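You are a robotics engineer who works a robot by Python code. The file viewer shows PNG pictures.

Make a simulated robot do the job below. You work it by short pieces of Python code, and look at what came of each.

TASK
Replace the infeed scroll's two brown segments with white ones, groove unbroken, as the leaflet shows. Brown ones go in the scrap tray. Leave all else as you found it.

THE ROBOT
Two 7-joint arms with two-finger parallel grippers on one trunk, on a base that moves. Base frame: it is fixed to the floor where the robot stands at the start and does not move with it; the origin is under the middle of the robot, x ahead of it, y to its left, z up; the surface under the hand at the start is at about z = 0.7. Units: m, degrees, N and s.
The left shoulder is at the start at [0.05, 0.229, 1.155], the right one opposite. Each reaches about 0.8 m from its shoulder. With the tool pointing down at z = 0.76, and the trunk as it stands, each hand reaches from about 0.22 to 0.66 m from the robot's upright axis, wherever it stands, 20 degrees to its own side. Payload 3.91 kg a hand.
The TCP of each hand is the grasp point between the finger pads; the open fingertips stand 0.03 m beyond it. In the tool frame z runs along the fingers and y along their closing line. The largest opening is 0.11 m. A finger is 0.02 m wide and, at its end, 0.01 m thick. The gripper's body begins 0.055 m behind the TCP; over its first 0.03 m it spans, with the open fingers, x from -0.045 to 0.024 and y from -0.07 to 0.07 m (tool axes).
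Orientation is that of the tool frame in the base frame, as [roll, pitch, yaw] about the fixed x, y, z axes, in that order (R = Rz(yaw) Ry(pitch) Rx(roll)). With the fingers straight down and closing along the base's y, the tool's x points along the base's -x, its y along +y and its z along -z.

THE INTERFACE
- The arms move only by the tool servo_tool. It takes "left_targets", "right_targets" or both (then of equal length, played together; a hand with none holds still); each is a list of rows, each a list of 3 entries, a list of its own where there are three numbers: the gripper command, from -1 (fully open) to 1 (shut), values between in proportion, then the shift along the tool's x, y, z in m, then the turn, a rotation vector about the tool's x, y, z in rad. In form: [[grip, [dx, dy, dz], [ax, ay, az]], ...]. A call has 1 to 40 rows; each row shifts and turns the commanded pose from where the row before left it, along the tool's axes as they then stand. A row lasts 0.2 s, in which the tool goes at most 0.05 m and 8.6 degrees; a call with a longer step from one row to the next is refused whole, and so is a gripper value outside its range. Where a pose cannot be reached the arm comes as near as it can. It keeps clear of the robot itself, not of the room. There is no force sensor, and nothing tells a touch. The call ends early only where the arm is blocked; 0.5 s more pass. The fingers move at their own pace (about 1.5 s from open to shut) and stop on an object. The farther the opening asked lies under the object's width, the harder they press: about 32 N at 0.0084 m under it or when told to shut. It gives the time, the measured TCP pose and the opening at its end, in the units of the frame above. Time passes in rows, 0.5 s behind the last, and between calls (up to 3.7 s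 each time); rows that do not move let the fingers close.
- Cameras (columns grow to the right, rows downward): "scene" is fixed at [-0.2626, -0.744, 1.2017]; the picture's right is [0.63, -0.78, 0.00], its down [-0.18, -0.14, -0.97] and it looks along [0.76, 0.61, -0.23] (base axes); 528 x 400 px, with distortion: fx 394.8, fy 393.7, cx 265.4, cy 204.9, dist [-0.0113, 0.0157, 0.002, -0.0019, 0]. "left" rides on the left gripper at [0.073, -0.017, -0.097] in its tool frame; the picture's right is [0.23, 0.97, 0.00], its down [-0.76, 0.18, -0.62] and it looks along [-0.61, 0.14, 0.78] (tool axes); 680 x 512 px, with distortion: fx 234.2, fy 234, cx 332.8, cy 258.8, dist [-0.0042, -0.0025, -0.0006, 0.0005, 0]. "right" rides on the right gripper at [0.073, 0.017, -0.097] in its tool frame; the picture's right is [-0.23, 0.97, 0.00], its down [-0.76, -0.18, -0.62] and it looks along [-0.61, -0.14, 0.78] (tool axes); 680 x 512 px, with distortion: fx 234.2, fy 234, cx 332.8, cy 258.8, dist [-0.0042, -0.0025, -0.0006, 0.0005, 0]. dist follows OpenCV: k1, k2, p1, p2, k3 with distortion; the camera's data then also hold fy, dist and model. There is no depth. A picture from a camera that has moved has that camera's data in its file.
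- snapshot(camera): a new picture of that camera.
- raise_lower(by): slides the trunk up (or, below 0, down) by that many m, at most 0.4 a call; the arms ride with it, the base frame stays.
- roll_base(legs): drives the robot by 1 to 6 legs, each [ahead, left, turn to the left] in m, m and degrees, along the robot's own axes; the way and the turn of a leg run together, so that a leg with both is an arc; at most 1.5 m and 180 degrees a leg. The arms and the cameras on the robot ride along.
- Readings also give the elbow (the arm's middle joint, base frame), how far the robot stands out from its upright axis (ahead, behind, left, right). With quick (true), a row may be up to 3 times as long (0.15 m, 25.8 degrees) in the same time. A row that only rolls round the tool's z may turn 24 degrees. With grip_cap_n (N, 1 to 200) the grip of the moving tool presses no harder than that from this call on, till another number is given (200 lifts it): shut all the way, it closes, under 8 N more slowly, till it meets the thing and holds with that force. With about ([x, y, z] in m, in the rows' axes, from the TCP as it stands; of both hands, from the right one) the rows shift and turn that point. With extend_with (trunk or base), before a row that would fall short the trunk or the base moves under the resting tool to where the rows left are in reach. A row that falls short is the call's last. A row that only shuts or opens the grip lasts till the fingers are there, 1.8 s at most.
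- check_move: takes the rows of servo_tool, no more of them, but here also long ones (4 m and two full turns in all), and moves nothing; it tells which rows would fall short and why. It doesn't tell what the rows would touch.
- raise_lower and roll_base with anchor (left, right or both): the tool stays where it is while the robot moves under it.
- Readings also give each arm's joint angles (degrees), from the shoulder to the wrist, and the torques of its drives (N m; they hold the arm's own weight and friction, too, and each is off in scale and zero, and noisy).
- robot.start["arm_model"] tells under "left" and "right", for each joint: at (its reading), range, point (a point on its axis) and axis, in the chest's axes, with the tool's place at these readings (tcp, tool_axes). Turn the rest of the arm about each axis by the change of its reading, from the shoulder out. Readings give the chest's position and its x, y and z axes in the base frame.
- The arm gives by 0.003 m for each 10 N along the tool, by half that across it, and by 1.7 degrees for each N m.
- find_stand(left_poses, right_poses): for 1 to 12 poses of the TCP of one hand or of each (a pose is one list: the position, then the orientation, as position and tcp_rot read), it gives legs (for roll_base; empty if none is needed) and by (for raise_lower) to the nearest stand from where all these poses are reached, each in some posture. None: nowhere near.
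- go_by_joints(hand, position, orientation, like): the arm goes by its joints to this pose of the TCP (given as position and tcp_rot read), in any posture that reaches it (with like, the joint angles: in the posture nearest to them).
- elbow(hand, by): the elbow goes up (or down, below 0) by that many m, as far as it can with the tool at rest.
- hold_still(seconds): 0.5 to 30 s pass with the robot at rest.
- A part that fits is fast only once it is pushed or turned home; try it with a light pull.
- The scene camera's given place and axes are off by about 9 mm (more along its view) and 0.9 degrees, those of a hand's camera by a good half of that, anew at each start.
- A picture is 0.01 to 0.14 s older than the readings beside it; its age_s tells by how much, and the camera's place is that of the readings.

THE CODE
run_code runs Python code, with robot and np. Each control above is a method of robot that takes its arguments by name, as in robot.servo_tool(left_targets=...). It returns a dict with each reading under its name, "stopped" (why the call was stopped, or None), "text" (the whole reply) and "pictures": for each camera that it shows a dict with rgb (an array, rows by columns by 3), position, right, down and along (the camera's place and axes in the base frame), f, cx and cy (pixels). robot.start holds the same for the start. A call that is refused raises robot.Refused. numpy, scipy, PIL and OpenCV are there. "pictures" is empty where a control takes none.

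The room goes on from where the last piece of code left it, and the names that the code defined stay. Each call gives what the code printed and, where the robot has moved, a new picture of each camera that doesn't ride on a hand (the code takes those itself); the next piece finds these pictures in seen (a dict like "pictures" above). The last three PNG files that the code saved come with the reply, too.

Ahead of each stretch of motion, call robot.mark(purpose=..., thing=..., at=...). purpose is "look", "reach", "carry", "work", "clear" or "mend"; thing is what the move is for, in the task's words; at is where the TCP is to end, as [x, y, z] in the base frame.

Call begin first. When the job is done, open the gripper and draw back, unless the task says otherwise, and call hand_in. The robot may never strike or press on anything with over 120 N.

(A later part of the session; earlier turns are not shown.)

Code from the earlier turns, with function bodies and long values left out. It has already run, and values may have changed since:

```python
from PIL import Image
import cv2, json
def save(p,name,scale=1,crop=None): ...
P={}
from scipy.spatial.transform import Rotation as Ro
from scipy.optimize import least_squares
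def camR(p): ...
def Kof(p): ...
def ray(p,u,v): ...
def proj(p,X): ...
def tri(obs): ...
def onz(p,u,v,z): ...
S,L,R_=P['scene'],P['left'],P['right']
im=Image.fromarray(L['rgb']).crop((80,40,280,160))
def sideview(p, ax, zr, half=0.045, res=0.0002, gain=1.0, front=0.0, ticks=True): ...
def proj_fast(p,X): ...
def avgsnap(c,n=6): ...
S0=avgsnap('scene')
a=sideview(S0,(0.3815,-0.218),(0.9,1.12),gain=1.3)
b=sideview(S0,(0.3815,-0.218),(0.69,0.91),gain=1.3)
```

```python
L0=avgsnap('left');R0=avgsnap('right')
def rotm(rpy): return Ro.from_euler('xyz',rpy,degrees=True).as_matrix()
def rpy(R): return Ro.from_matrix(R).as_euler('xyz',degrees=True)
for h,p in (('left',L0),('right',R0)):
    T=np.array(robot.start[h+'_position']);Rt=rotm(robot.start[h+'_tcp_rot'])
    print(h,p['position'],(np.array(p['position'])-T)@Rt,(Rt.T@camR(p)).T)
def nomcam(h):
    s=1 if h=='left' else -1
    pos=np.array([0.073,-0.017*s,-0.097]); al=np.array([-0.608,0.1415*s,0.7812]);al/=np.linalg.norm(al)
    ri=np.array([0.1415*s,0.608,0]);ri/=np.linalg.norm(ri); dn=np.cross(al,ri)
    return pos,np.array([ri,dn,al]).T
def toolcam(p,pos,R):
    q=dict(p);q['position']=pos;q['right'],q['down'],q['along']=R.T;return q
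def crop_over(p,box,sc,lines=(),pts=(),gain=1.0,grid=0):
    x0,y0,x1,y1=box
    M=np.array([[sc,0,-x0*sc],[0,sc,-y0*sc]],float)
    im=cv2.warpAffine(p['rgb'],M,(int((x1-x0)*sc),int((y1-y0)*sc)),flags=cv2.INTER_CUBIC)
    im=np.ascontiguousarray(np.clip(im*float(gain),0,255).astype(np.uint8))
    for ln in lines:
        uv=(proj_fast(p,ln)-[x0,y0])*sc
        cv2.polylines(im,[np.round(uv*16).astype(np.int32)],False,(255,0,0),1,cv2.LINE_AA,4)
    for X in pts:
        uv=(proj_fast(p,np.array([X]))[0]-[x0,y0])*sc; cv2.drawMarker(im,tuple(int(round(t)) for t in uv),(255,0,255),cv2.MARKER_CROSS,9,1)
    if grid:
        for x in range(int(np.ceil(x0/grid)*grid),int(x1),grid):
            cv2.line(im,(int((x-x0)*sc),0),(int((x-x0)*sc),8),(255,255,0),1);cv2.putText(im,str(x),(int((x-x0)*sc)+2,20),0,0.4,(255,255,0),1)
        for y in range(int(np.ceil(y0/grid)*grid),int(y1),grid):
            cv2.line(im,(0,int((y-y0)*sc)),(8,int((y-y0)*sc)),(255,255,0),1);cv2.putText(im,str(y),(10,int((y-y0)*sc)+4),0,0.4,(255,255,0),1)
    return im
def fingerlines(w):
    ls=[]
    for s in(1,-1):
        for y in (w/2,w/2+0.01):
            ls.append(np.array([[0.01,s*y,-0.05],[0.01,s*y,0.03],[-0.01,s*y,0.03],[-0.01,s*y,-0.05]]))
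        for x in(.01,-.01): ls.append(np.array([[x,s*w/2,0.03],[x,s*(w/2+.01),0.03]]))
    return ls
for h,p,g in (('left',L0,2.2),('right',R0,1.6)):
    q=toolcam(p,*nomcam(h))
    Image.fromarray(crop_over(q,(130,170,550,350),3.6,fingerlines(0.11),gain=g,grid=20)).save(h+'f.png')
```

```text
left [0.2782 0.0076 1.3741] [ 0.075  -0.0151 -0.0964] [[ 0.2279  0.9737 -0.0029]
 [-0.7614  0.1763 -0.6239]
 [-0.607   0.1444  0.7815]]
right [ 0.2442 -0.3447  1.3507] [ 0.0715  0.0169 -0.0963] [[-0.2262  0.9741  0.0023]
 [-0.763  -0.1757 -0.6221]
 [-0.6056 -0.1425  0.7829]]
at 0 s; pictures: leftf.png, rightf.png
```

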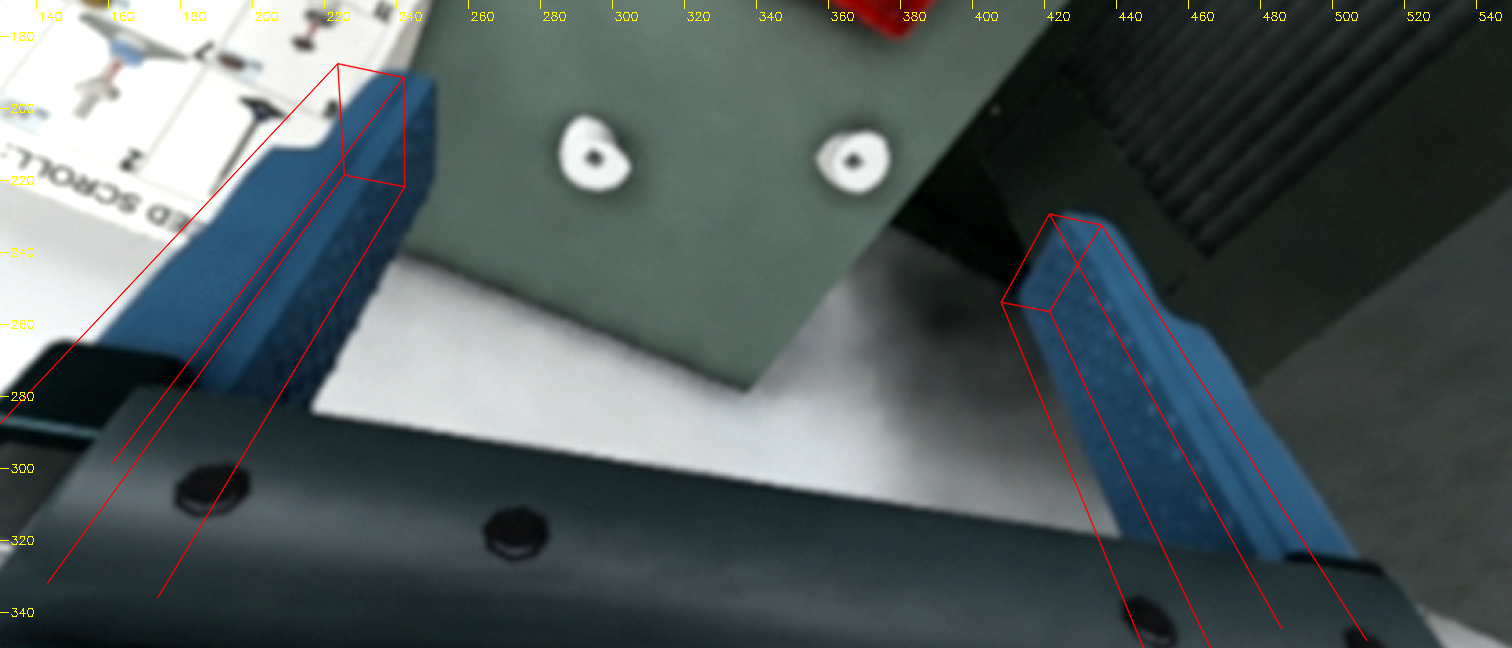

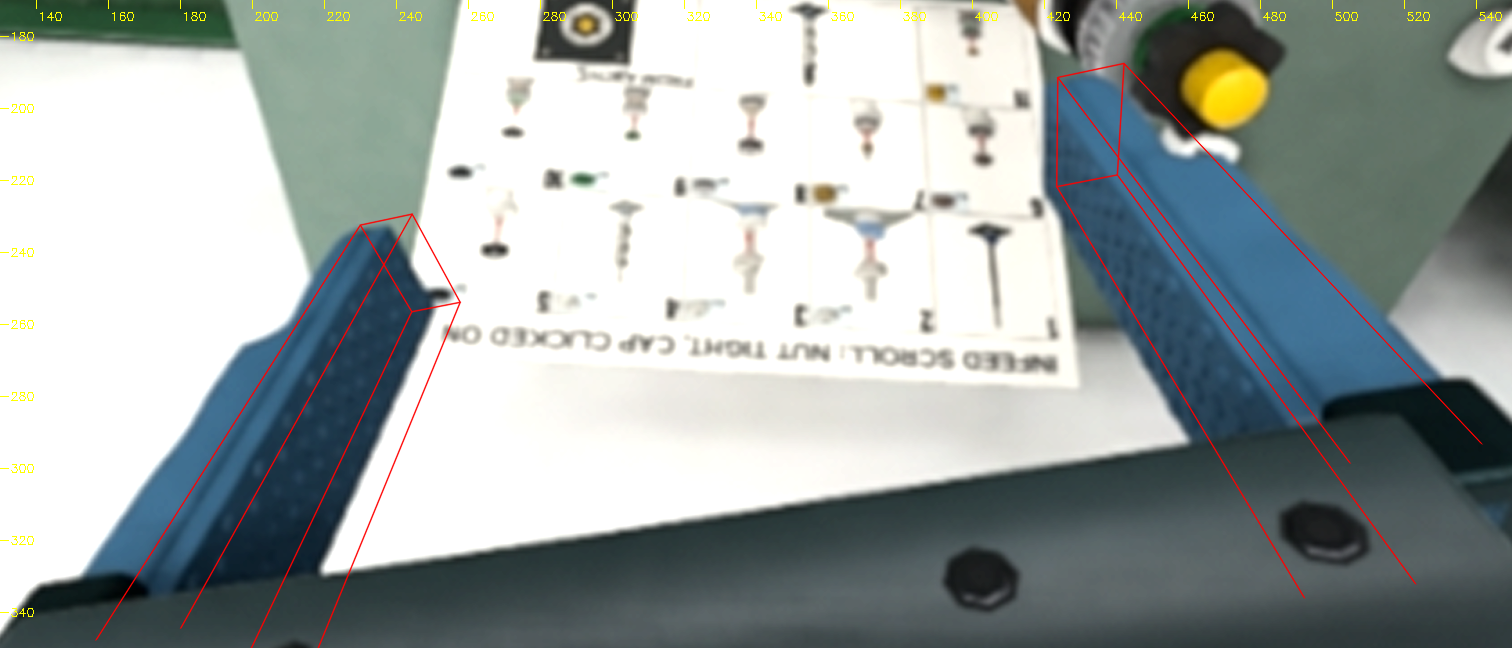

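```python
import pickle
from scipy.spatial.transform import Slerp
def Rz(d): return Ro.from_euler('z',d,degrees=True).as_matrix()
def Rdown(yaw): return rotm([180,0,yaw])          # tool x (camera side) points to azimuth yaw
def Rtilt(head,th):                               # fingers point to azimuth head, th below level, camera up
    t=np.radians(th); z=np.array([np.cos(t),0,-np.sin(t)]); x=np.array([np.sin(t),0,np.cos(t)]); y=np.cross(z,x)
    return Rz(head)@np.array([x,y,z]).T
def g_of(w): return float(np.clip(1-2*w/0.11,-1,1))
cmd={'left':[np.array([0.3525,0.0230,1.2772]),Rdown(180),-1.0],'right':[np.array([0.3163,-0.3615,1.2535]),Rdown(180),-1.0]}
last=robot.start
def W(p=None,R=None,g=None,v=0.22,w=38,r=0.04): return dict(p=p,R=R,g=g,v=v,w=w,r=r)
def plan(h,wps,start=None,acc=0.6):
    p0,R0_,g0=start if start is not None else cmd[h]
    Ps=[np.array(p0,float)];Rs=[R0_];Gs=[g0]
    for q in wps:
        Ps.append(Ps[-1] if q['p'] is None else np.array(q['p'],float));Rs.append(Rs[-1] if q['R'] is None else q['R']);Gs.append(Gs[-1] if q['g'] is None else q['g'])
    n=len(wps);N=200;u=np.linspace(0,n,n*N+1);k=np.minimum(u.astype(int),n-1);f=u-k
    Ps=np.array(Ps);pos=Ps[k]+(Ps[k+1]-Ps[k])*f[:,None]
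    Ls=np.linalg.norm(np.diff(Ps,axis=0),axis=1)
    for i in range(1,n):
        if Ls[i-1]<1e-6 or Ls[i]<1e-6: continue
        r=min(wps[i-1]['r'],Ls[i-1]*.5,Ls[i]*.5)
        if r<=0: continue
        a=r/Ls[i-1];b=r/Ls[i];A=Ps[i]+(Ps[i-1]-Ps[i])*a;B=Ps[i]+(Ps[i+1]-Ps[i])*b
        m=(u>=i-a)&(u<=i+b);t=np.where(u[m]<i,0.5*(u[m]-(i-a))/a,0.5+0.5*(u[m]-i)/b)[:,None]
        pos[m]=(1-t)**2*A+2*t*(1-t)*Ps[i]+t*t*B
    sl=Slerp(np.arange(n+1),Ro.from_matrix(np.array(Rs)))
    ang=np.array([np.degrees(Ro.from_matrix(Rs[i].T@Rs[i+1]).magnitude()) for i in range(n)])
    ds=np.linalg.norm(np.diff(pos,axis=0),axis=1);kk=k[:-1]
    v=np.array([q['v'] for q in wps])[kk];w=np.array([q['w'] for q in wps])[kk]
    vv=np.minimum(v,np.maximum(ds,1e-9)/np.maximum(ang[kk]/N/w,1e-9)); vv=np.where(ds<1e-8,0.03,vv)
    vv[0]=min(vv[0],0.05);vv[-1]=min(vv[-1],0.03)
    for i in range(1,len(vv)): vv[i]=min(vv[i],np.sqrt(vv[i-1]**2+2*acc*ds[i]))
    for i in range(len(vv)-2,-1,-1): vv[i]=min(vv[i],np.sqrt(vv[i+1]**2+2*acc*ds[i]))
    dt=np.maximum(np.maximum(ds/vv,ang[kk]/N/w),1e-6);T=np.r_[0,np.cumsum(dt)]
    m=max(1,int(np.ceil(T[-1]/0.2-1e-6)));uu=np.interp(np.linspace(0,T[-1],m+1)[1:],T,u);uu[-1]=n
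    return [(np.array([np.interp(x,u,pos[:,j]) for j in range(3)]),sl(x).as_matrix(),float(np.interp(x,np.arange(n+1),Gs))) for x in uu]
def torows(h,poses,start=None):
    p,R,_=start if start is not None else cmd[h];rows=[]
    for q,Q,g in poses:
        rows.append([float(g),[float(t) for t in R.T@(q-p)],[float(t) for t in Ro.from_matrix(R.T@Q).as_rotvec()]]);p,R=q,Q
    return rows
LOG=[]
def show(r,hs=('left','right')):
    for h in hs:
        p=np.array(r[h+'_position']);R=rotm(r[h+'_tcp_rot'])
        print(h,'pos',p,'err mm',np.round((p-cmd[h][0])*1000,1),'rot err',np.round(np.degrees(Ro.from_matrix(R@cmd[h][1].T).as_rotvec()),2),'w',r[h+'_grip_width'],'\n   q',r[h+'_joint angles'],'tq',r[h+'_joint torques'],'elb',r[h+'_elbow'])
    print('t',r['time_s'],'chest',r['chest position'],'stopped',r['stopped'])
def play(left=None,right=None,quiet=False,**kw):
    global last
    d={h:list(x) for h,x in(('left',left),('right',right)) if x}
    n=max(len(x) for x in d.values())
    for h in d: d[h]+= [d[h][-1]]*(n-len(d[h]))
    for i in range(0,n,40):
        r=robot.servo_tool(**{h+'_targets':torows(h,d[h][i:i+40]) for h in d},**kw)
        for h in d: cmd[h]=list(d[h][i:i+40][-1])
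        last=r;LOG.append(({h:[np.array(cmd[h][0]),np.array(cmd[h][1]),cmd[h][2]] for h in cmd},{k:v for k,v in r.items() if k!='pictures'}))
        if r['stopped']: print('STOPPED',r['text']);show(r);raise RuntimeError('stopped')
    if not quiet: show(r,tuple(d))
    return r
def chk(h,poses,start=None):
    if len(poses)>40: poses=[poses[int(i)] for i in np.linspace(0,len(poses)-1,40)]
    print(robot.check_move(**{h+'_targets':torows(h,poses)})['text'])
AX=np.array([0.381,-0.218])
pl=plan('left',[W([0.36,-0.02,1.17],Rtilt(-50,50)),W([0.365,-0.075,1.05],Rtilt(-85,10))])
print(len(pl));chk('left',pl)
pr=plan('right',[W([0.381,-0.218,1.19],Rdown(90))]);print(len(pr));chk('right',pr)
print(rpy(Rtilt(-85,10)),rpy(Rtilt(0,90)))
```

```text
25
every row is in reach
13
every row is in reach
[-180.  -80.  -85.] [180.   0.   0.]
at 0 s; pictures: scene
```

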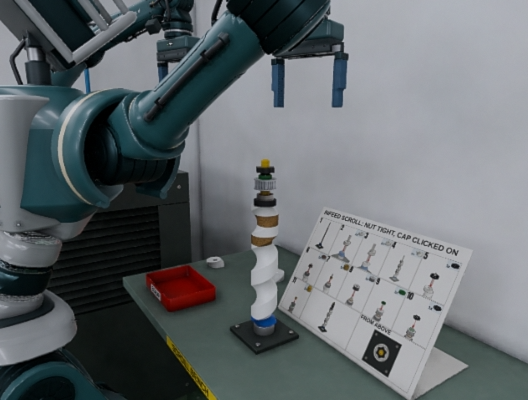

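```python
VIEWS=[]
def grab(tag,cams=('left','right'),n=4):
    out={}
    for c in cams:
        p=avgsnap(c,n);p['cam']=c;p['tag']=tag
        if c!='scene':
            p['cmd']=(np.array(cmd[c][0]),np.array(cmd[c][1]));p['tcp']=(np.array(last[c+'_position']),rotm(last[c+'_tcp_rot']));p['w']=last[c+'_grip_width']
        VIEWS.append(p);out[c]=p
    return out
V0=grab('start',('left','right','scene'))
robot.mark(purpose='reach',thing='yellow cap',at=[0.381,-0.218,1.12])
pl=plan('left',[W([0.36,-0.02,1.17],Rtilt(-110,55))])
pr=plan('right',[W([0.352,-0.28,1.215],Rdown(135),g_of(0.08))])
play(pl,pr)
V1=grab('mid')
save(V1['left'],'l.png',2);save(V1['right'],'r.png',2)
```

```text
left pos [ 0.3622 -0.0203  1.1716] err mm [ 2.2 -0.3  1.6] rot err [ 0.09 -0.03  0.1 ] w 0.1099 
   q [126.9, 28.2, -103.1, 102.1, -33.0, 63.1, -46.2] tq [14.76, 0.74, 4.83, -3.35, 0.39, -0.45, 0.04] elb [0.2801, 0.3575, 1.3226]
right pos [ 0.3512 -0.2777  1.2151] err mm [-0.8  2.3  0.1] rot err [ 0.   -0.14  0.3 ] w 0.0804 
   q [-8.0, 135.2, 32.5, 107.2, -41.7, 92.0, -100.3] tq [7.44, 5.29, 4.88, -4.13, 0.05, -0.05, 0.02] elb [0.0989, -0.4401, 1.378]
t 2.6 chest [0.0003, 0.0003, 1.1546] stopped None
at 3 s; pictures: scene, l.png, r.png
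```

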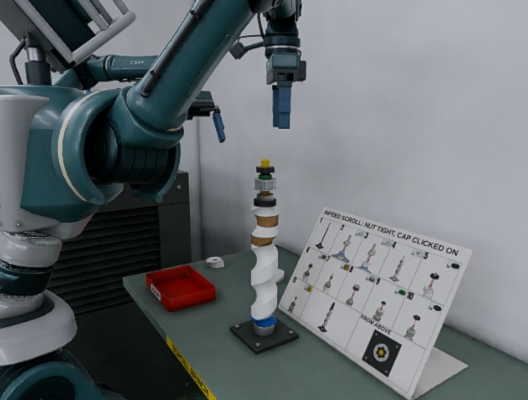

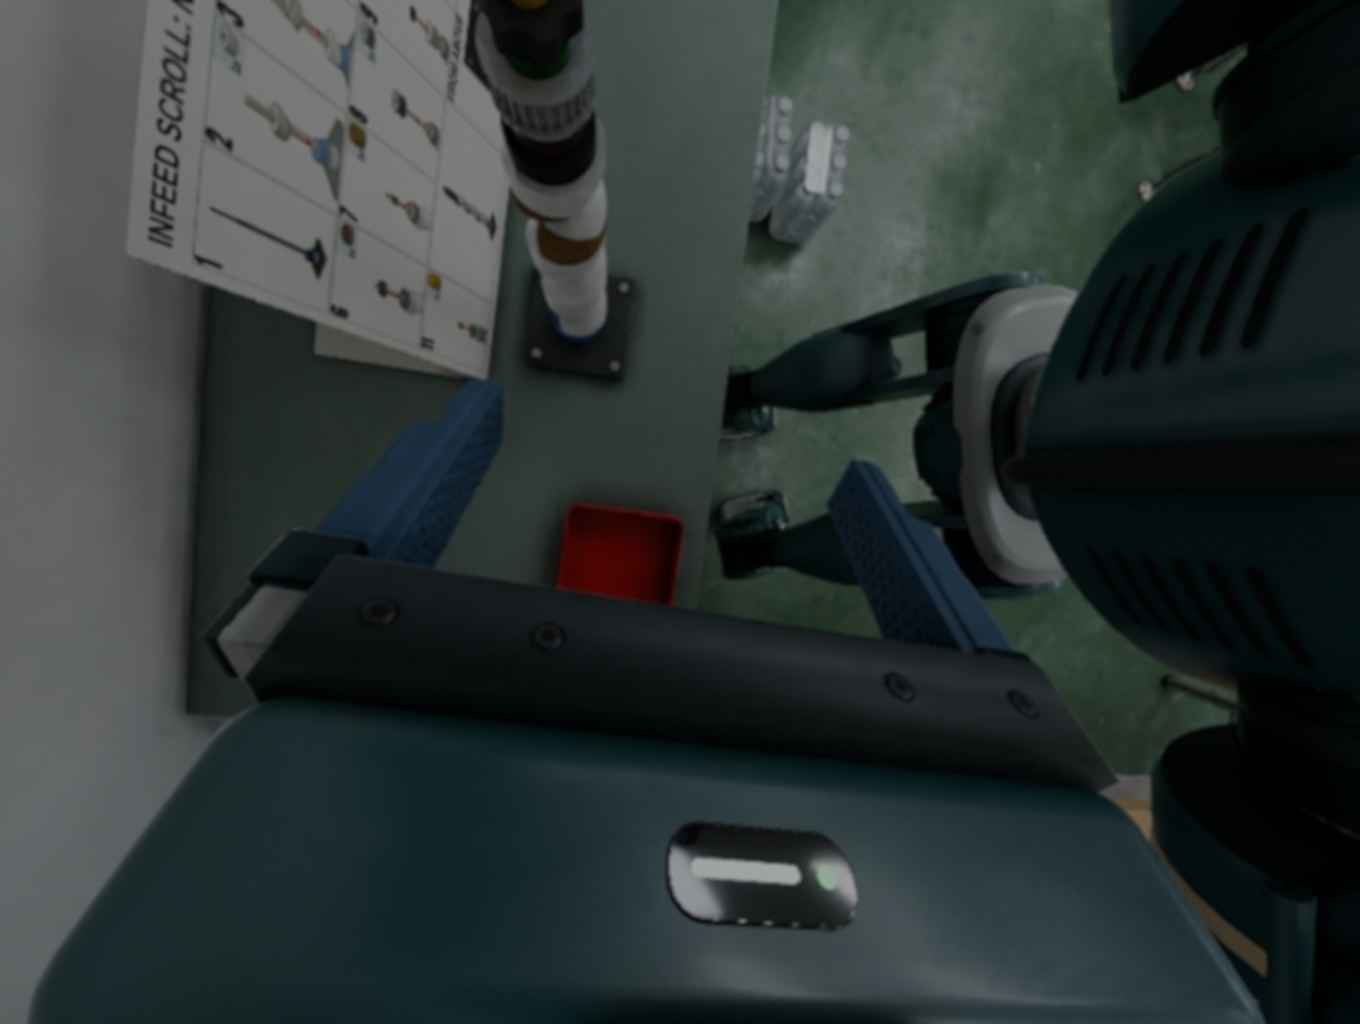

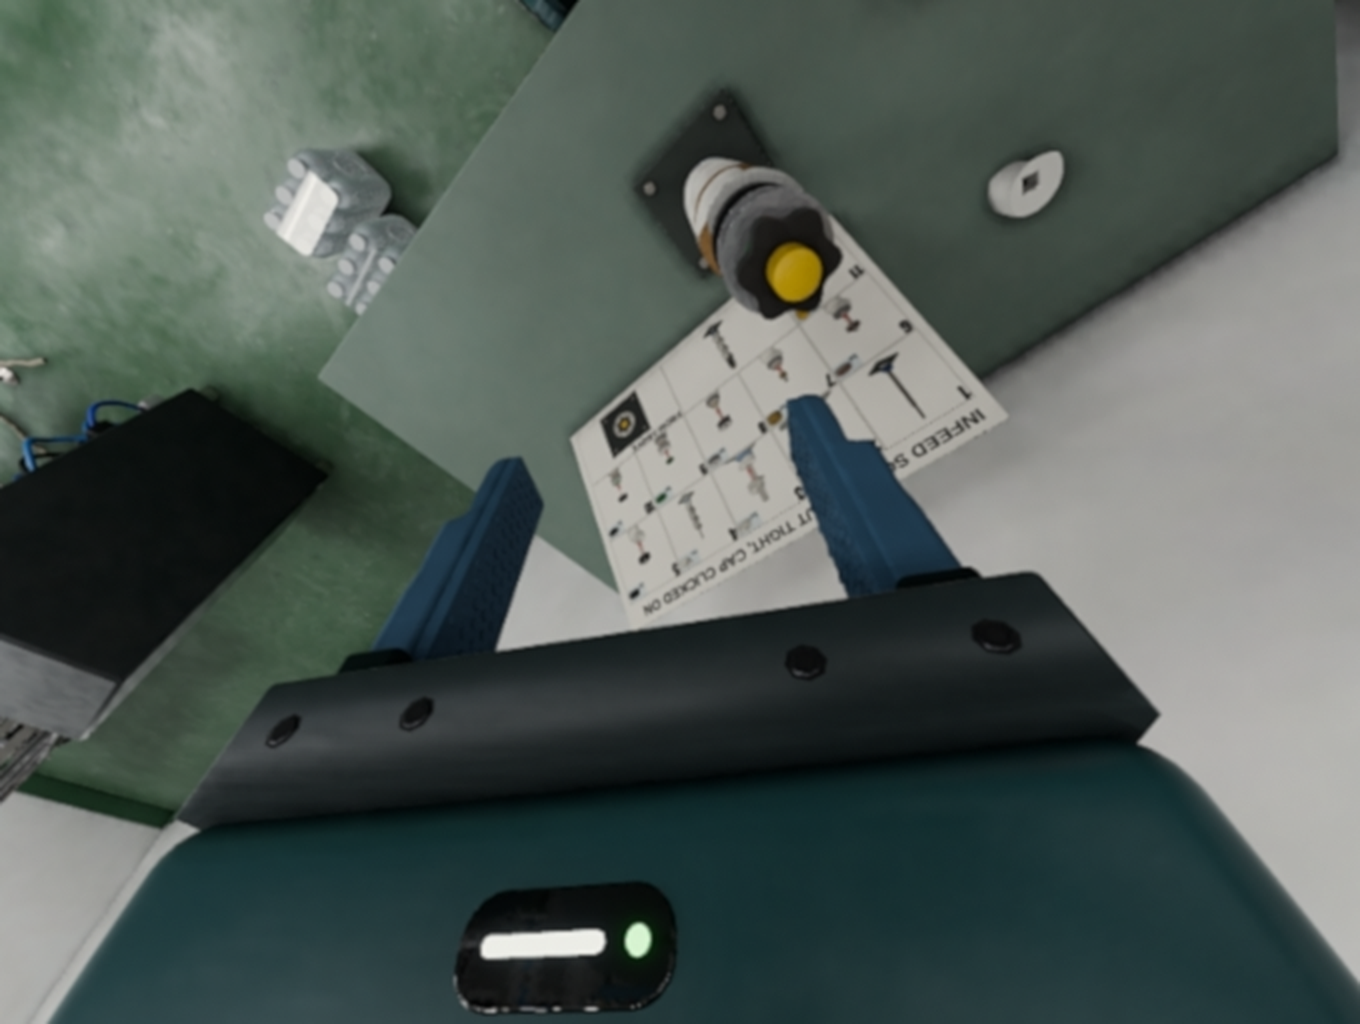

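```python
pl=plan('left',[W([0.365,-0.075,1.06],Rtilt(-85,10))])
pr=plan('right',[W([0.381,-0.218,1.165],Rdown(90),g_of(0.045))])
play(pl,pr)
V2=grab('hover',('left','right','scene'))
save(V2['left'],'l.png',2);save(V2['right'],'r.png',2)
for p in VIEWS:
    if p['cam']!='scene':
        T,Rt=p['cmd'];print(p['cam'],p['tag'],'cam in cmd frame',(np.array(p['position'])-T)@Rt,np.degrees(Ro.from_matrix(nomcam(p['cam'])[1].T@Rt.T@camR(p)).as_rotvec()))
        T,Rt=p['tcp'];print('     cam in tcp frame',(np.array(p['position'])-T)@Rt,np.degrees(Ro.from_matrix(nomcam(p['cam'])[1].T@Rt.T@camR(p)).as_rotvec()))
```

```text
left pos [ 0.3651 -0.0763  1.0604] err mm [ 0.1 -1.3  0.4] rot err [ 0.12 -0.31  0.27] w 0.1099 
   q [90.9, 37.5, -103.5, 123.0, -44.0, -1.9, -52.5] tq [13.56, -0.31, 5.7, 0.88, 0.01, -0.59, 0.03] elb [0.3086, 0.401, 1.1548]
right pos [ 0.3803 -0.2178  1.1663] err mm [-0.7  0.2  1.3] rot err [-0.   0.1  0.3] w 0.0449 
   q [-25.3, 137.7, 46.5, 108.9, -46.9, 85.6, -43.6] tq [9.59, 3.23, 5.31, -3.61, 0.09, -0.11, -0.01] elb [0.1636, -0.4267, 1.3635]
t 4.7 chest [0.0001, 0.0001, 1.1545] stopped None
left start cam in cmd frame [ 0.0743 -0.0154 -0.0969] [-0.0251  0.0671 -0.1656]
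     cam in tcp frame [ 0.075  -0.0151 -0.0964] [0.0269 0.1746 0.0482]
right start cam in cmd frame [ 0.0721  0.0168 -0.0972] [ 0.0836  0.0715 -0.1063]
     cam in tcp frame [ 0.0715  0.0169 -0.0963] [ 0.1584 -0.0847 -0.1029]
left mid cam in cmd frame [ 0.0719 -0.0157 -0.0981] [ 0.1425  0.1112 -0.0903]
     cam in tcp frame [ 0.0712 -0.0136 -0.0967] [0.2268 0.1215 0.0228]
right mid cam in cmd frame [ 0.0728  0.0167 -0.098 ] [-0.1094  0.3895 -0.0908]
     cam in tcp frame [ 0.0704  0.0162 -0.098 ] [-0.0353  0.1081  0.0686]
left hover cam in cmd frame [ 0.0743 -0.0149 -0.0968] [ 0.1034 -0.3663 -0.0147]
     cam in tcp frame [ 0.0735 -0.0158 -0.098 ] [ 0.1235  0.0609 -0.0109]
right hover cam in cmd frame [ 0.0721  0.0172 -0.0987] [ 0.045   0.1478 -0.2238]
     cam in tcp frame [ 0.0718  0.0181 -0.0974] [0.0677 0.0367 0.0714]
at 5 s; pictures: scene, l.png, r.png
```

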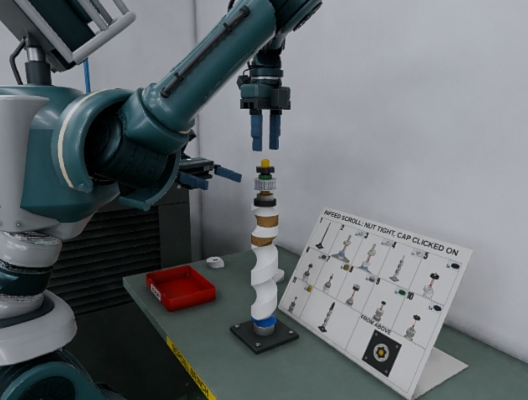

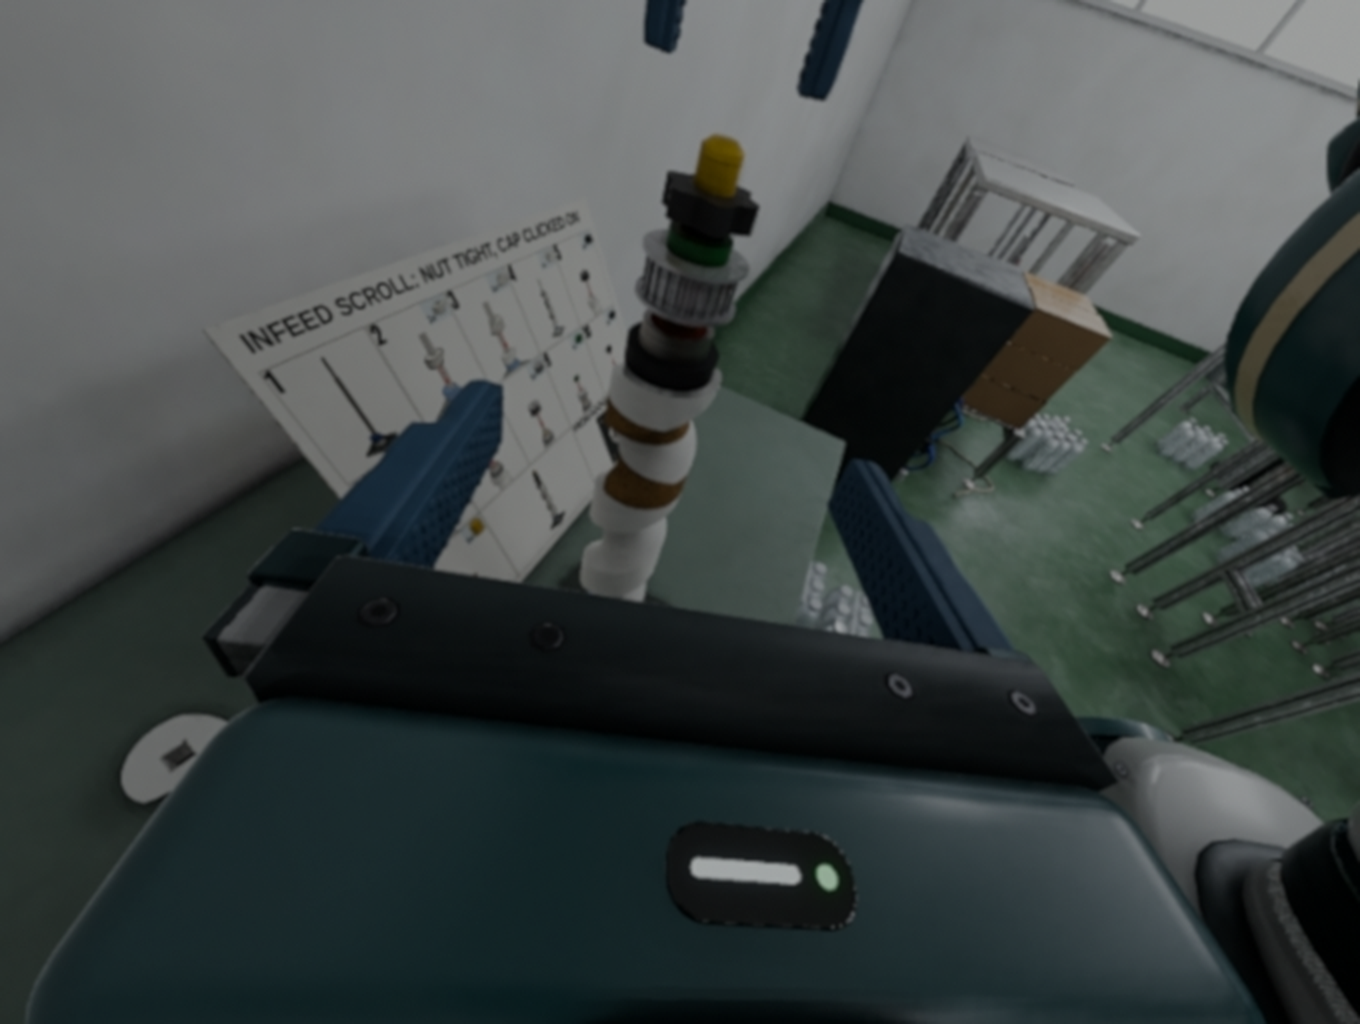

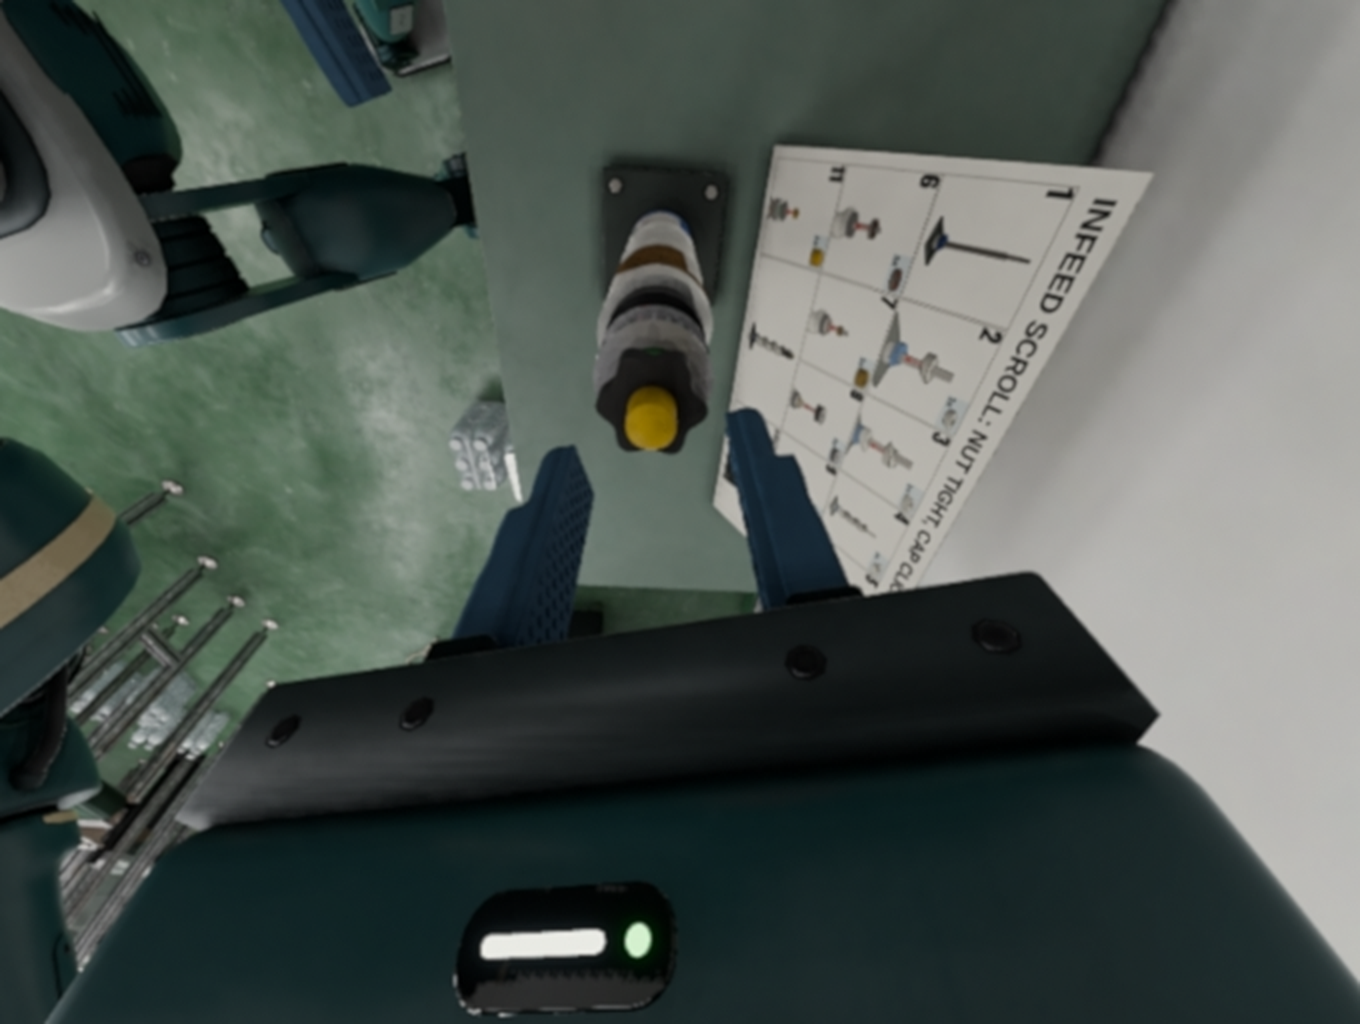

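```python
def h2(x,y): return (x/2-.25,y/2-.25)
views=[V0['left'],V1['left'],V2['left'],V0['right'],V1['right'],V2['right'],V0['scene']]
man=[{'sA':h2(435,121),'sB':h2(516,173),'sC':h2(493,253),'BR':h2(146,105),'BL':h2(513,308),'tFL':h2(905,274),'tBL':h2(677,558),'spB':h2(591,428),'spA':h2(735,430),'cap':h2(204,260)},
{'sA':h2(624,287),'sB':h2(614,366),'sC':h2(536,353),'TL':h2(127,252),'BL':h2(487,380),'tBL':h2(188,714)},
{'TL':h2(205,331),'TR':h2(585,197),'tFR':h2(846,441),'cap':h2(722,142),'spB':h2(177,755)},
{'sA':h2(758,209),'sB':h2(838,215),'sD':h2(745,296),'BR':h2(521,322),'TL':h2(860,555),'tFL':h2(1313,91),'spA':h2(1100,364),'cap':h2(945,393)},
{'sA':h2(649,188),'sB':h2(720,112),'BR':h2(570,438),'TL':h2(1008,416),'TR':h2(638,628),'tFR':h2(319,377),'tBL':h2(1337,156),'spB':h2(1031,182),'cap':h2(796,275)},
{'sB':h2(615,186),'sC':h2(711,192),'BL':h2(775,145),'TL':h2(1154,173),'BR':h2(713,503),'cap':h2(652,428)},
{'sA':(257.5,343.7),'sB':(236.8,325.5),'sD':(290.5,331.5),'TL':(323.3,206.3),'TR':(472.7,249.6),'BL':(277.5,306),'tFL':(122.5,277),'cap':(265,159.8)}]
def corr(p,m,e=None):
    q=dict(p);R=camR(p);pos=np.array(p['position'])+R@m[:3];R=R@Ro.from_rotvec(m[3:]).as_matrix()
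    if e is not None: pos=pos+e[:3];R=Ro.from_rotvec(e[3:]).as_matrix()@R
    q['position']=pos;q['right'],q['down'],q['along']=R.T;return q
CI={'left':0,'right':1,'scene':2}
def BA(views,obs,sig,extra=None,sp=0.0004,sr=0.0012,M0=None):
    names=sorted({k for o in obs for k in o if sum(k in o2 for o2 in obs)>1});ix={k:i for i,k in enumerate(names)}
    M0=np.zeros((3,6)) if M0 is None else M0
    X0=np.array([tri([(corr(v,M0[CI[v['cam']]]),)+tuple(o[k]) for v,o in zip(views,obs) if k in o])[0] for k in names])
    nv=len(views);I=[np.array([ix[k] for k in o if k in ix]) for o in obs];U=[np.array([o[k] for k in o if k in ix]) for o in obs];SG=[np.array([sig(k) for k in o if k in ix]) for o in obs]
    def un(x): return x[:18].reshape(3,6),x[18:18+6*nv].reshape(nv,6),x[18+6*nv:].reshape(-1,3)
    def f(x):
        M,E,X=un(x);r=[]
        for i,v in enumerate(views): r.append(((proj_fast(corr(v,M[CI[v['cam']]],E[i]),X[I[i]])-U[i])/SG[i][:,None]).ravel())
        r.append((M/np.array([[.004]*3+[.008]*3]*2+[[.009]*3+[.015]*3])).ravel());r.append((E/np.array([sp]*3+[sr]*3)).ravel())
        if extra: r.append(extra(M,E,dict(zip(names,X))))
        return np.concatenate(r)
    s=least_squares(f,np.r_[M0.ravel(),np.zeros(6*nv),X0.ravel()],loss='soft_l1',x_scale=0.001,max_nfev=40)
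    M,E,X=un(s.x);C=np.linalg.inv(s.jac.T@s.jac);sd=np.sqrt(np.diag(C))
    for i,v in enumerate(views):
        d=proj_fast(corr(v,M[CI[v['cam']]],E[i]),X[I[i]])-U[i];print(v['cam'],v['tag'],len(d),'rms',np.sqrt((d**2).mean()).round(2),'E',np.round(E[i,:3]*1e3,1),np.round(np.degrees(E[i,3:]),2))
    for c in CI: print(c,np.round(M[CI[c],:3]*1e3,1),np.round(np.degrees(M[CI[c],3:]),2),'sd',np.round(sd[6*CI[c]:6*CI[c]+3]*1e3,1))
    return M,E,dict(zip(names,X)),dict(zip(names,sd[18+6*nv:].reshape(-1,3)))
M,E,LM,SD=BA(views,man,lambda k:0.6)
for k in LM: print(k,LM[k],SD[k])
```

```text
left start 10 rms 0.3 E [ 0. -0.  0.] [ 0.01 -0.02  0.  ]
left mid 6 rms 0.34 E [ 0.  -0.1  0.1] [-0.05 -0.01 -0.01]
left hover 5 rms 0.34 E [-0.  -0.  -0.2] [ 0.02  0.01 -0.  ]
right start 8 rms 0.14 E [ 0.1 -0.   0.1] [ 0.01 -0.01 -0.02]
right mid 9 rms 0.5 E [0.1 0.2 0. ] [ 0.01 -0.    0.03]
right hover 6 rms 0.42 E [-0.1  0.  -0.1] [ 0.01  0.02 -0.01]
scene start 8 rms 0.26 E [-0. -0.  0.] [-0. -0.  0.]
left [-4.8  2.5 -4.3] [-0.53 -0.57  0.17] sd [1.2 1.1 2.1]
right [ 2.3 -1.9  0.6] [ 0.18 -0.03  0.36] sd [0.9 1.2 2. ]
scene [  2.7  -4.6 -11.9] [ 0.07 -0.21 -0.55] sd [4.5 5.8 6.4]
BL [ 0.5014 -0.1664  0.7052] [0.0013 0.0011 0.0033]
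BR [ 0.3752 -0.5681  0.7035] [0.0013 0.0035 0.0055]
TL [ 0.6457 -0.2115  0.9619] [0.0017 0.001  0.0016]
TR [ 0.5214 -0.6098  0.9628] [0.0026 0.0033 0.0022]
cap [ 0.3783 -0.2201  1.1124] [0.0007 0.0006 0.0014]
sA [ 0.3212 -0.2505  0.7143] [0.0011 0.0012 0.003 ]
sB [ 0.3483 -0.1623  0.7138] [0.0011 0.0011 0.003 ]
sC [ 0.4368 -0.1876  0.7175] [0.0016 0.0017 0.0076]
sD [ 0.4092 -0.2768  0.7143] [0.0021 0.0017 0.0038]
spA [0.6039 0.1827 0.7226] [0.0035 0.0039 0.0058]
spB [ 0.6542 -0.0358  0.72  ] [0.0032 0.0016 0.0047]
tBL [0.9222 0.1668 0.6963] [0.0086 0.0042 0.0084]
tFL [0.3467 0.3346 0.6985] [0.0022 0.0044 0.0048]
tFR [ 0.0498 -0.6657  0.6979] [0.0042 0.0068 0.0071]
at 5 s; pictures: none, as the robot has not moved
```

```python
def cv_(i): return corr(views[i],M[CI[views[i]['cam']]],E[i])
# leaflet plane frame
c4=np.array([LM[k] for k in('BL','BR','TL','TR')]);o=c4.mean(0);ux=(c4[1]-c4[0]+c4[3]-c4[2]);ux/=np.linalg.norm(ux);uy=c4[2]-c4[0]+c4[3]-c4[1];uy-=ux*(ux@uy);uy/=np.linalg.norm(uy)
res=0.001;gx,gy=np.meshgrid(np.arange(-0.22,0.22,res),np.arange(0.16,-0.16,-res));G3=o+gx[...,None]*ux+gy[...,None]*uy
def rect(p):
    uv=proj_fast(p,G3).astype(np.float32);return cv2.remap(p['rgb'],uv[...,0],uv[...,1],cv2.INTER_CUBIC)
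rs=[rect(cv_(i)) for i in range(len(views))]
def nrm(a): return np.clip(a*(220/np.percentile(a,80)),0,255).astype(np.uint8)
rr=[nrm(a) for a in rs]+[np.zeros_like(rs[0])]*2
Image.fromarray(np.vstack([np.hstack(rr[i:i+3]) for i in(0,3,6)])).save('a.png')
def mounted(p,M):  # camera in the tool frame
    pos,R=nomcam(p['cam']);return corr(toolcam(p,pos,R),M[CI[p['cam']]])
ims=[crop_over(mounted(p,M),(205,175,455,275),5.6,fingerlines(p['w']),gain=2.2,grid=20) for p in (V0['right'],V2['right'],V2['left'])]
Image.fromarray(np.vstack(ims)).save('b.png')
```

```text
at 5 s; pictures: a.png, b.png
```

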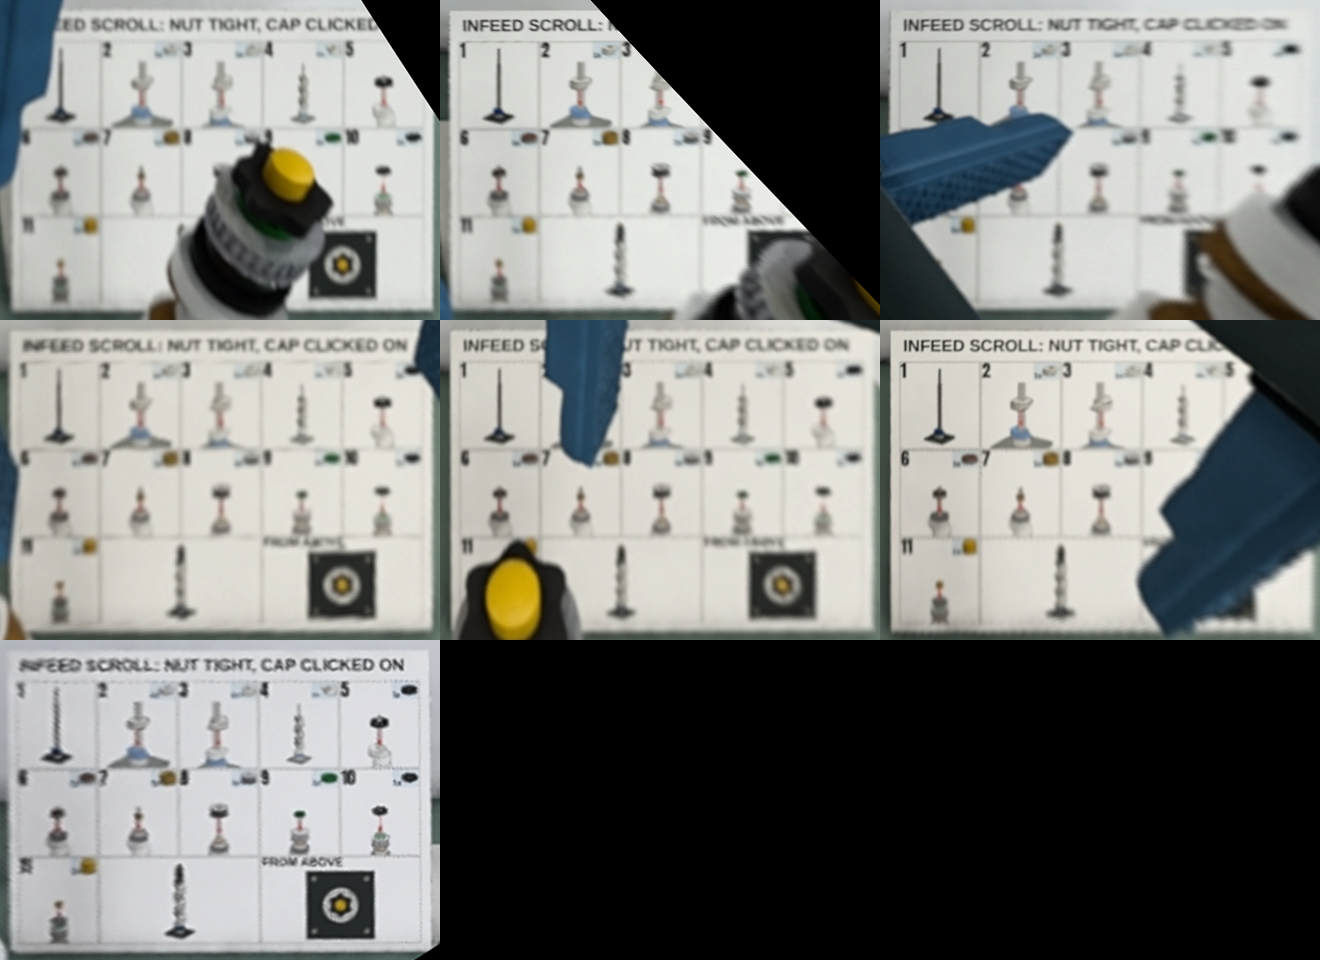

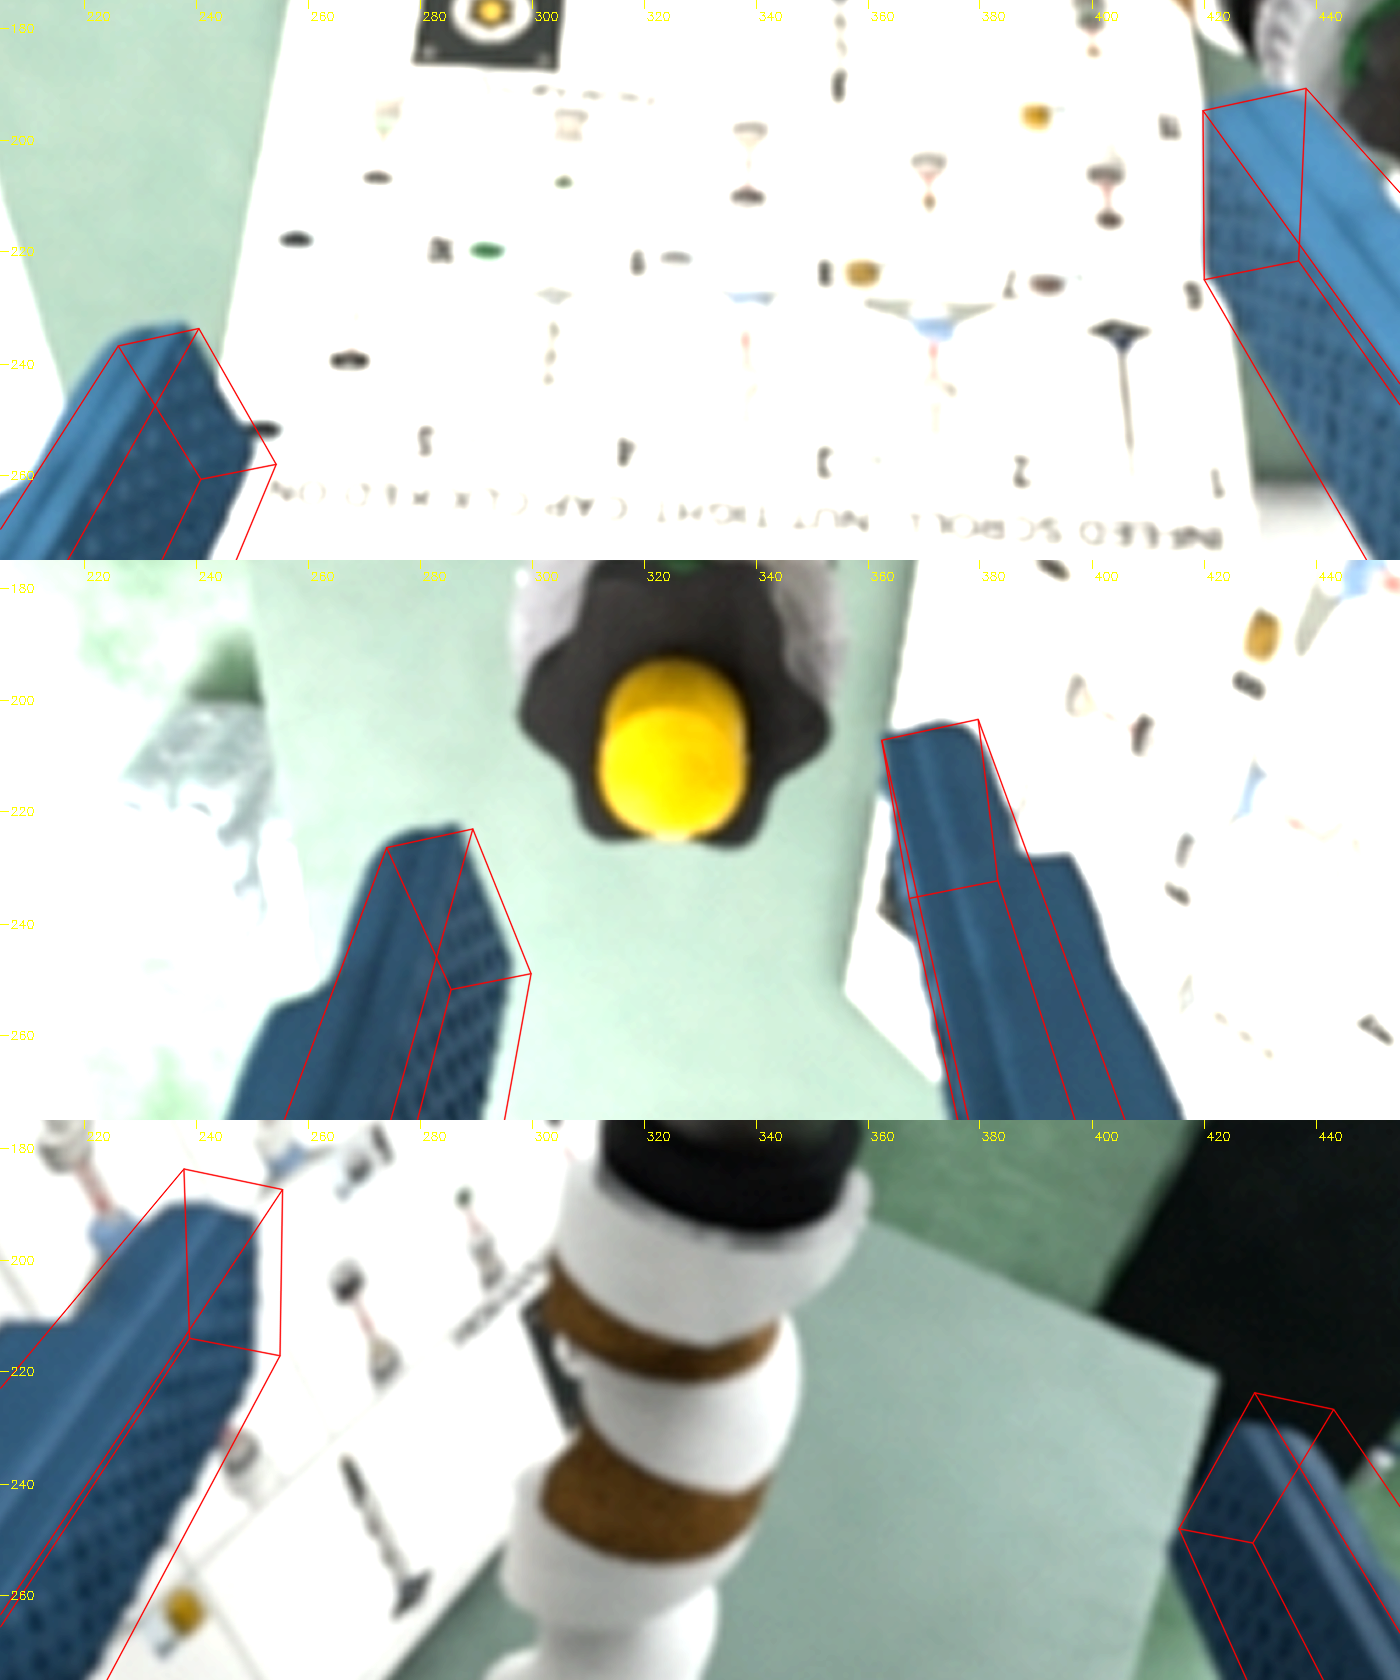

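```python
ref=cv2.cvtColor(rs[3],cv2.COLOR_RGB2GRAY).astype(np.float32)
cent=[(45,26),(95,26),(150,26),(215,26),(280,26),(340,26),(385,26),(59,110),(140,112),(220,112),(303,110),(382,85),(59,190),(140,192),(221,195),(302,195),(382,195),(88,138),(168,138),(250,138),(335,138),(405,138),(88,226),(59,262),(181,240),(181,288),(342,265),(26,50),(105,50),(186,50),(266,50),(346,50),(29,226)]
REFG3=G3.copy();REF=ref.copy()
def leafmatch(q,thr=0.9,sr=6):
    uvG=proj_fast(q,REFG3).astype(np.float32);im=cv2.cvtColor(cv2.remap(q['rgb'],uvG[...,0],uvG[...,1],cv2.INTER_CUBIC),cv2.COLOR_RGB2GRAY).astype(np.float32)
    a=cv2.GaussianBlur(im,(0,0),2.0);b=cv2.GaussianBlur(REF,(0,0),1.2);out={};hw=17
    for j,(x,y) in enumerate(cent):
        t=b[y-hw:y+hw+1,x-hw:x+hw+1]
        if min(x,y)-hw-sr<0: continue
        w=a[y-hw-sr:y+hw+sr+1,x-hw-sr:x+hw+sr+1]
        if (REFG3[y,x]-q['position'])@q['along']<0.05: continue
        c=cv2.matchTemplate(w,t,cv2.TM_CCOEFF_NORMED);iy,ix=np.unravel_index(c.argmax(),c.shape)
        if c.max()<thr or min(ix,iy)==0 or iy==c.shape[0]-1 or ix==c.shape[1]-1: continue
        dx=ix-sr+0.5*(c[iy,ix-1]-c[iy,ix+1])/(c[iy,ix-1]-2*c[iy,ix]+c[iy,ix+1]);dy=iy-sr+0.5*(c[iy-1,ix]-c[iy+1,ix])/(c[iy-1,ix]-2*c[iy,ix]+c[iy+1,ix])
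        out['f%02d'%j]=tuple(proj_fast(q,REFG3[y,x]+dx*res*ux-dy*res*uy))
    return out
obs=[{**man[i],**leafmatch(cv_(i))} for i in range(len(views))]
FO=[('right',.11,1,-1,(238.4,232.5)),('right',.11,-1,-1,(250.4,253.6)),('right',.11,1,1,(420.2,194.6)),('right',.11,-1,1,(420.2,223.2)),
('right',.0449,1,-1,(287,222.1)),('right',.0449,-1,-1,(296.8,247.3)),('right',.0449,1,1,(362.5,207.1)),
('left',.11,1,-1,(250.7,192.3)),('left',.11,-1,-1,(250.7,218.8)),('left',.11,1,1,(426.8,228.9)),('left',.11,-1,1,(414.3,251.8))]
def fingres(M,hx=0.009,tz=0.03,dy=0.0003):
    return np.array([proj_fast(mounted(V0[h],M),np.array([sx*hx,sy*(w/2+dy),tz]))-uv for h,w,sx,sy,uv in FO])
def extra(M,E,X):
    c=(X['sB']+X['sD'])/2
    zs=np.array([X[k][2] for k in('sA','sB','sC','sD')])
    return np.r_[fingres(M).ravel()/1.0,(c[:2]-X['cap'][:2])/0.0007,(zs-zs.mean())/0.0003,(X['sA']+X['sC']-X['sB']-X['sD'])[:2]/0.0003]
M,E,LM,SD=BA(views,obs,lambda k:0.2 if k[0]=='f' else 0.6,extra,M0=M)
print(fingres(M).T)
for k in LM:
    if k[0]!='f': print(k,LM[k],SD[k])
```

```text
left start 35 rms 0.32 E [ 0.1 -0.5 -0.1] [ 0.01 -0.03  0.01]
left mid 24 rms 0.19 E [-0.  -0.4  0.5] [-0.03 -0.04 -0.05]
left hover 28 rms 0.3 E [ 0.1  0.2 -0.3] [0.   0.02 0.04]
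right start 41 rms 0.11 E [-0.  -0.1  0.4] [-0.    0.01 -0.08]
right mid 34 rms 0.35 E [ 0.1  0.3 -0.2] [0.04 0.03 0.01]
right hover 30 rms 0.23 E [-0.3  0.4 -0.1] [-0.03  0.01  0.02]
scene start 40 rms 0.09 E [-0. -0.  0.] [-0. -0.  0.]
left [-3.9  0.1 -4.5] [-0.54 -0.4  -0.19] sd [0.5 0.4 0.7]
right [ 2.6 -1.3  1.8] [ 0.15  0.17 -0.01] sd [0.3 0.4 0.6]
scene [  5.7  -6.3 -13.8] [ 0.03 -0.4  -0.69] sd [2.8 2.8 2.4]
[[ 0.2293  0.7567 -0.2822 -0.3056  0.8623  0.4618 -0.2023  2.3208  1.8931 -0.1913  0.1338]
 [ 0.5614  1.6357  0.4687 -0.6409  0.6308 -0.9896  0.0298  0.0893 -0.0284  0.4511 -0.9967]]
BL [ 0.5004 -0.1668  0.7062] [0.0012 0.0009 0.0024]
BR [ 0.3776 -0.5684  0.7037] [0.0011 0.003  0.0043]
TL [ 0.6434 -0.2104  0.9636] [0.0013 0.0007 0.0013]
TR [ 0.5229 -0.6102  0.9643] [0.0035 0.0018 0.0016]
cap [ 0.3785 -0.2204  1.1135] [0.0004 0.0005 0.0008]
sA [ 0.3213 -0.2515  0.7149] [0.0007 0.0008 0.0017]
sB [ 0.3478 -0.1633  0.7149] [0.0007 0.0008 0.0017]
sC [ 0.4362 -0.1889  0.7149] [0.0009 0.0008 0.0017]
sD [ 0.4097 -0.2771  0.7149] [0.0009 0.0009 0.0017]
spA [0.6012 0.1835 0.7218] [0.0031 0.0033 0.0051]
spB [ 0.6498 -0.0359  0.7231] [0.0022 0.0009 0.0034]
tBL [0.9196 0.1693 0.6952] [0.0069 0.0033 0.0068]
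tFL [0.3431 0.3321 0.6992] [0.0015 0.003  0.0031]
tFR [ 0.056  -0.6613  0.7069] [0.0034 0.006  0.0063]
at 5 s; pictures: none, as the robot has not moved
```

```python
AX=np.array([0.3785,-0.2204])
def C(p): return corr(p,M[CI[p['cam']]])
def circ(c,r,z,n=72):
    t=np.linspace(0,2*np.pi,n+1);return np.stack([c[0]+r*np.cos(t),c[1]+r*np.sin(t),np.full_like(t,z)],-1)
a=sideview(cv_(2),AX,(0.92,1.15),gain=2.2);b=sideview(C(V2['scene']),AX,(0.92,1.15),gain=1.3)
Image.fromarray(np.hstack([a,b])).save('a.png')
print(cv_(2)['position'],cv_(6)['position'])
```

```text
[0.3769 0.0123 1.152 ] [-0.2683 -0.756   1.211 ]
at 5 s; pictures: a.png
```

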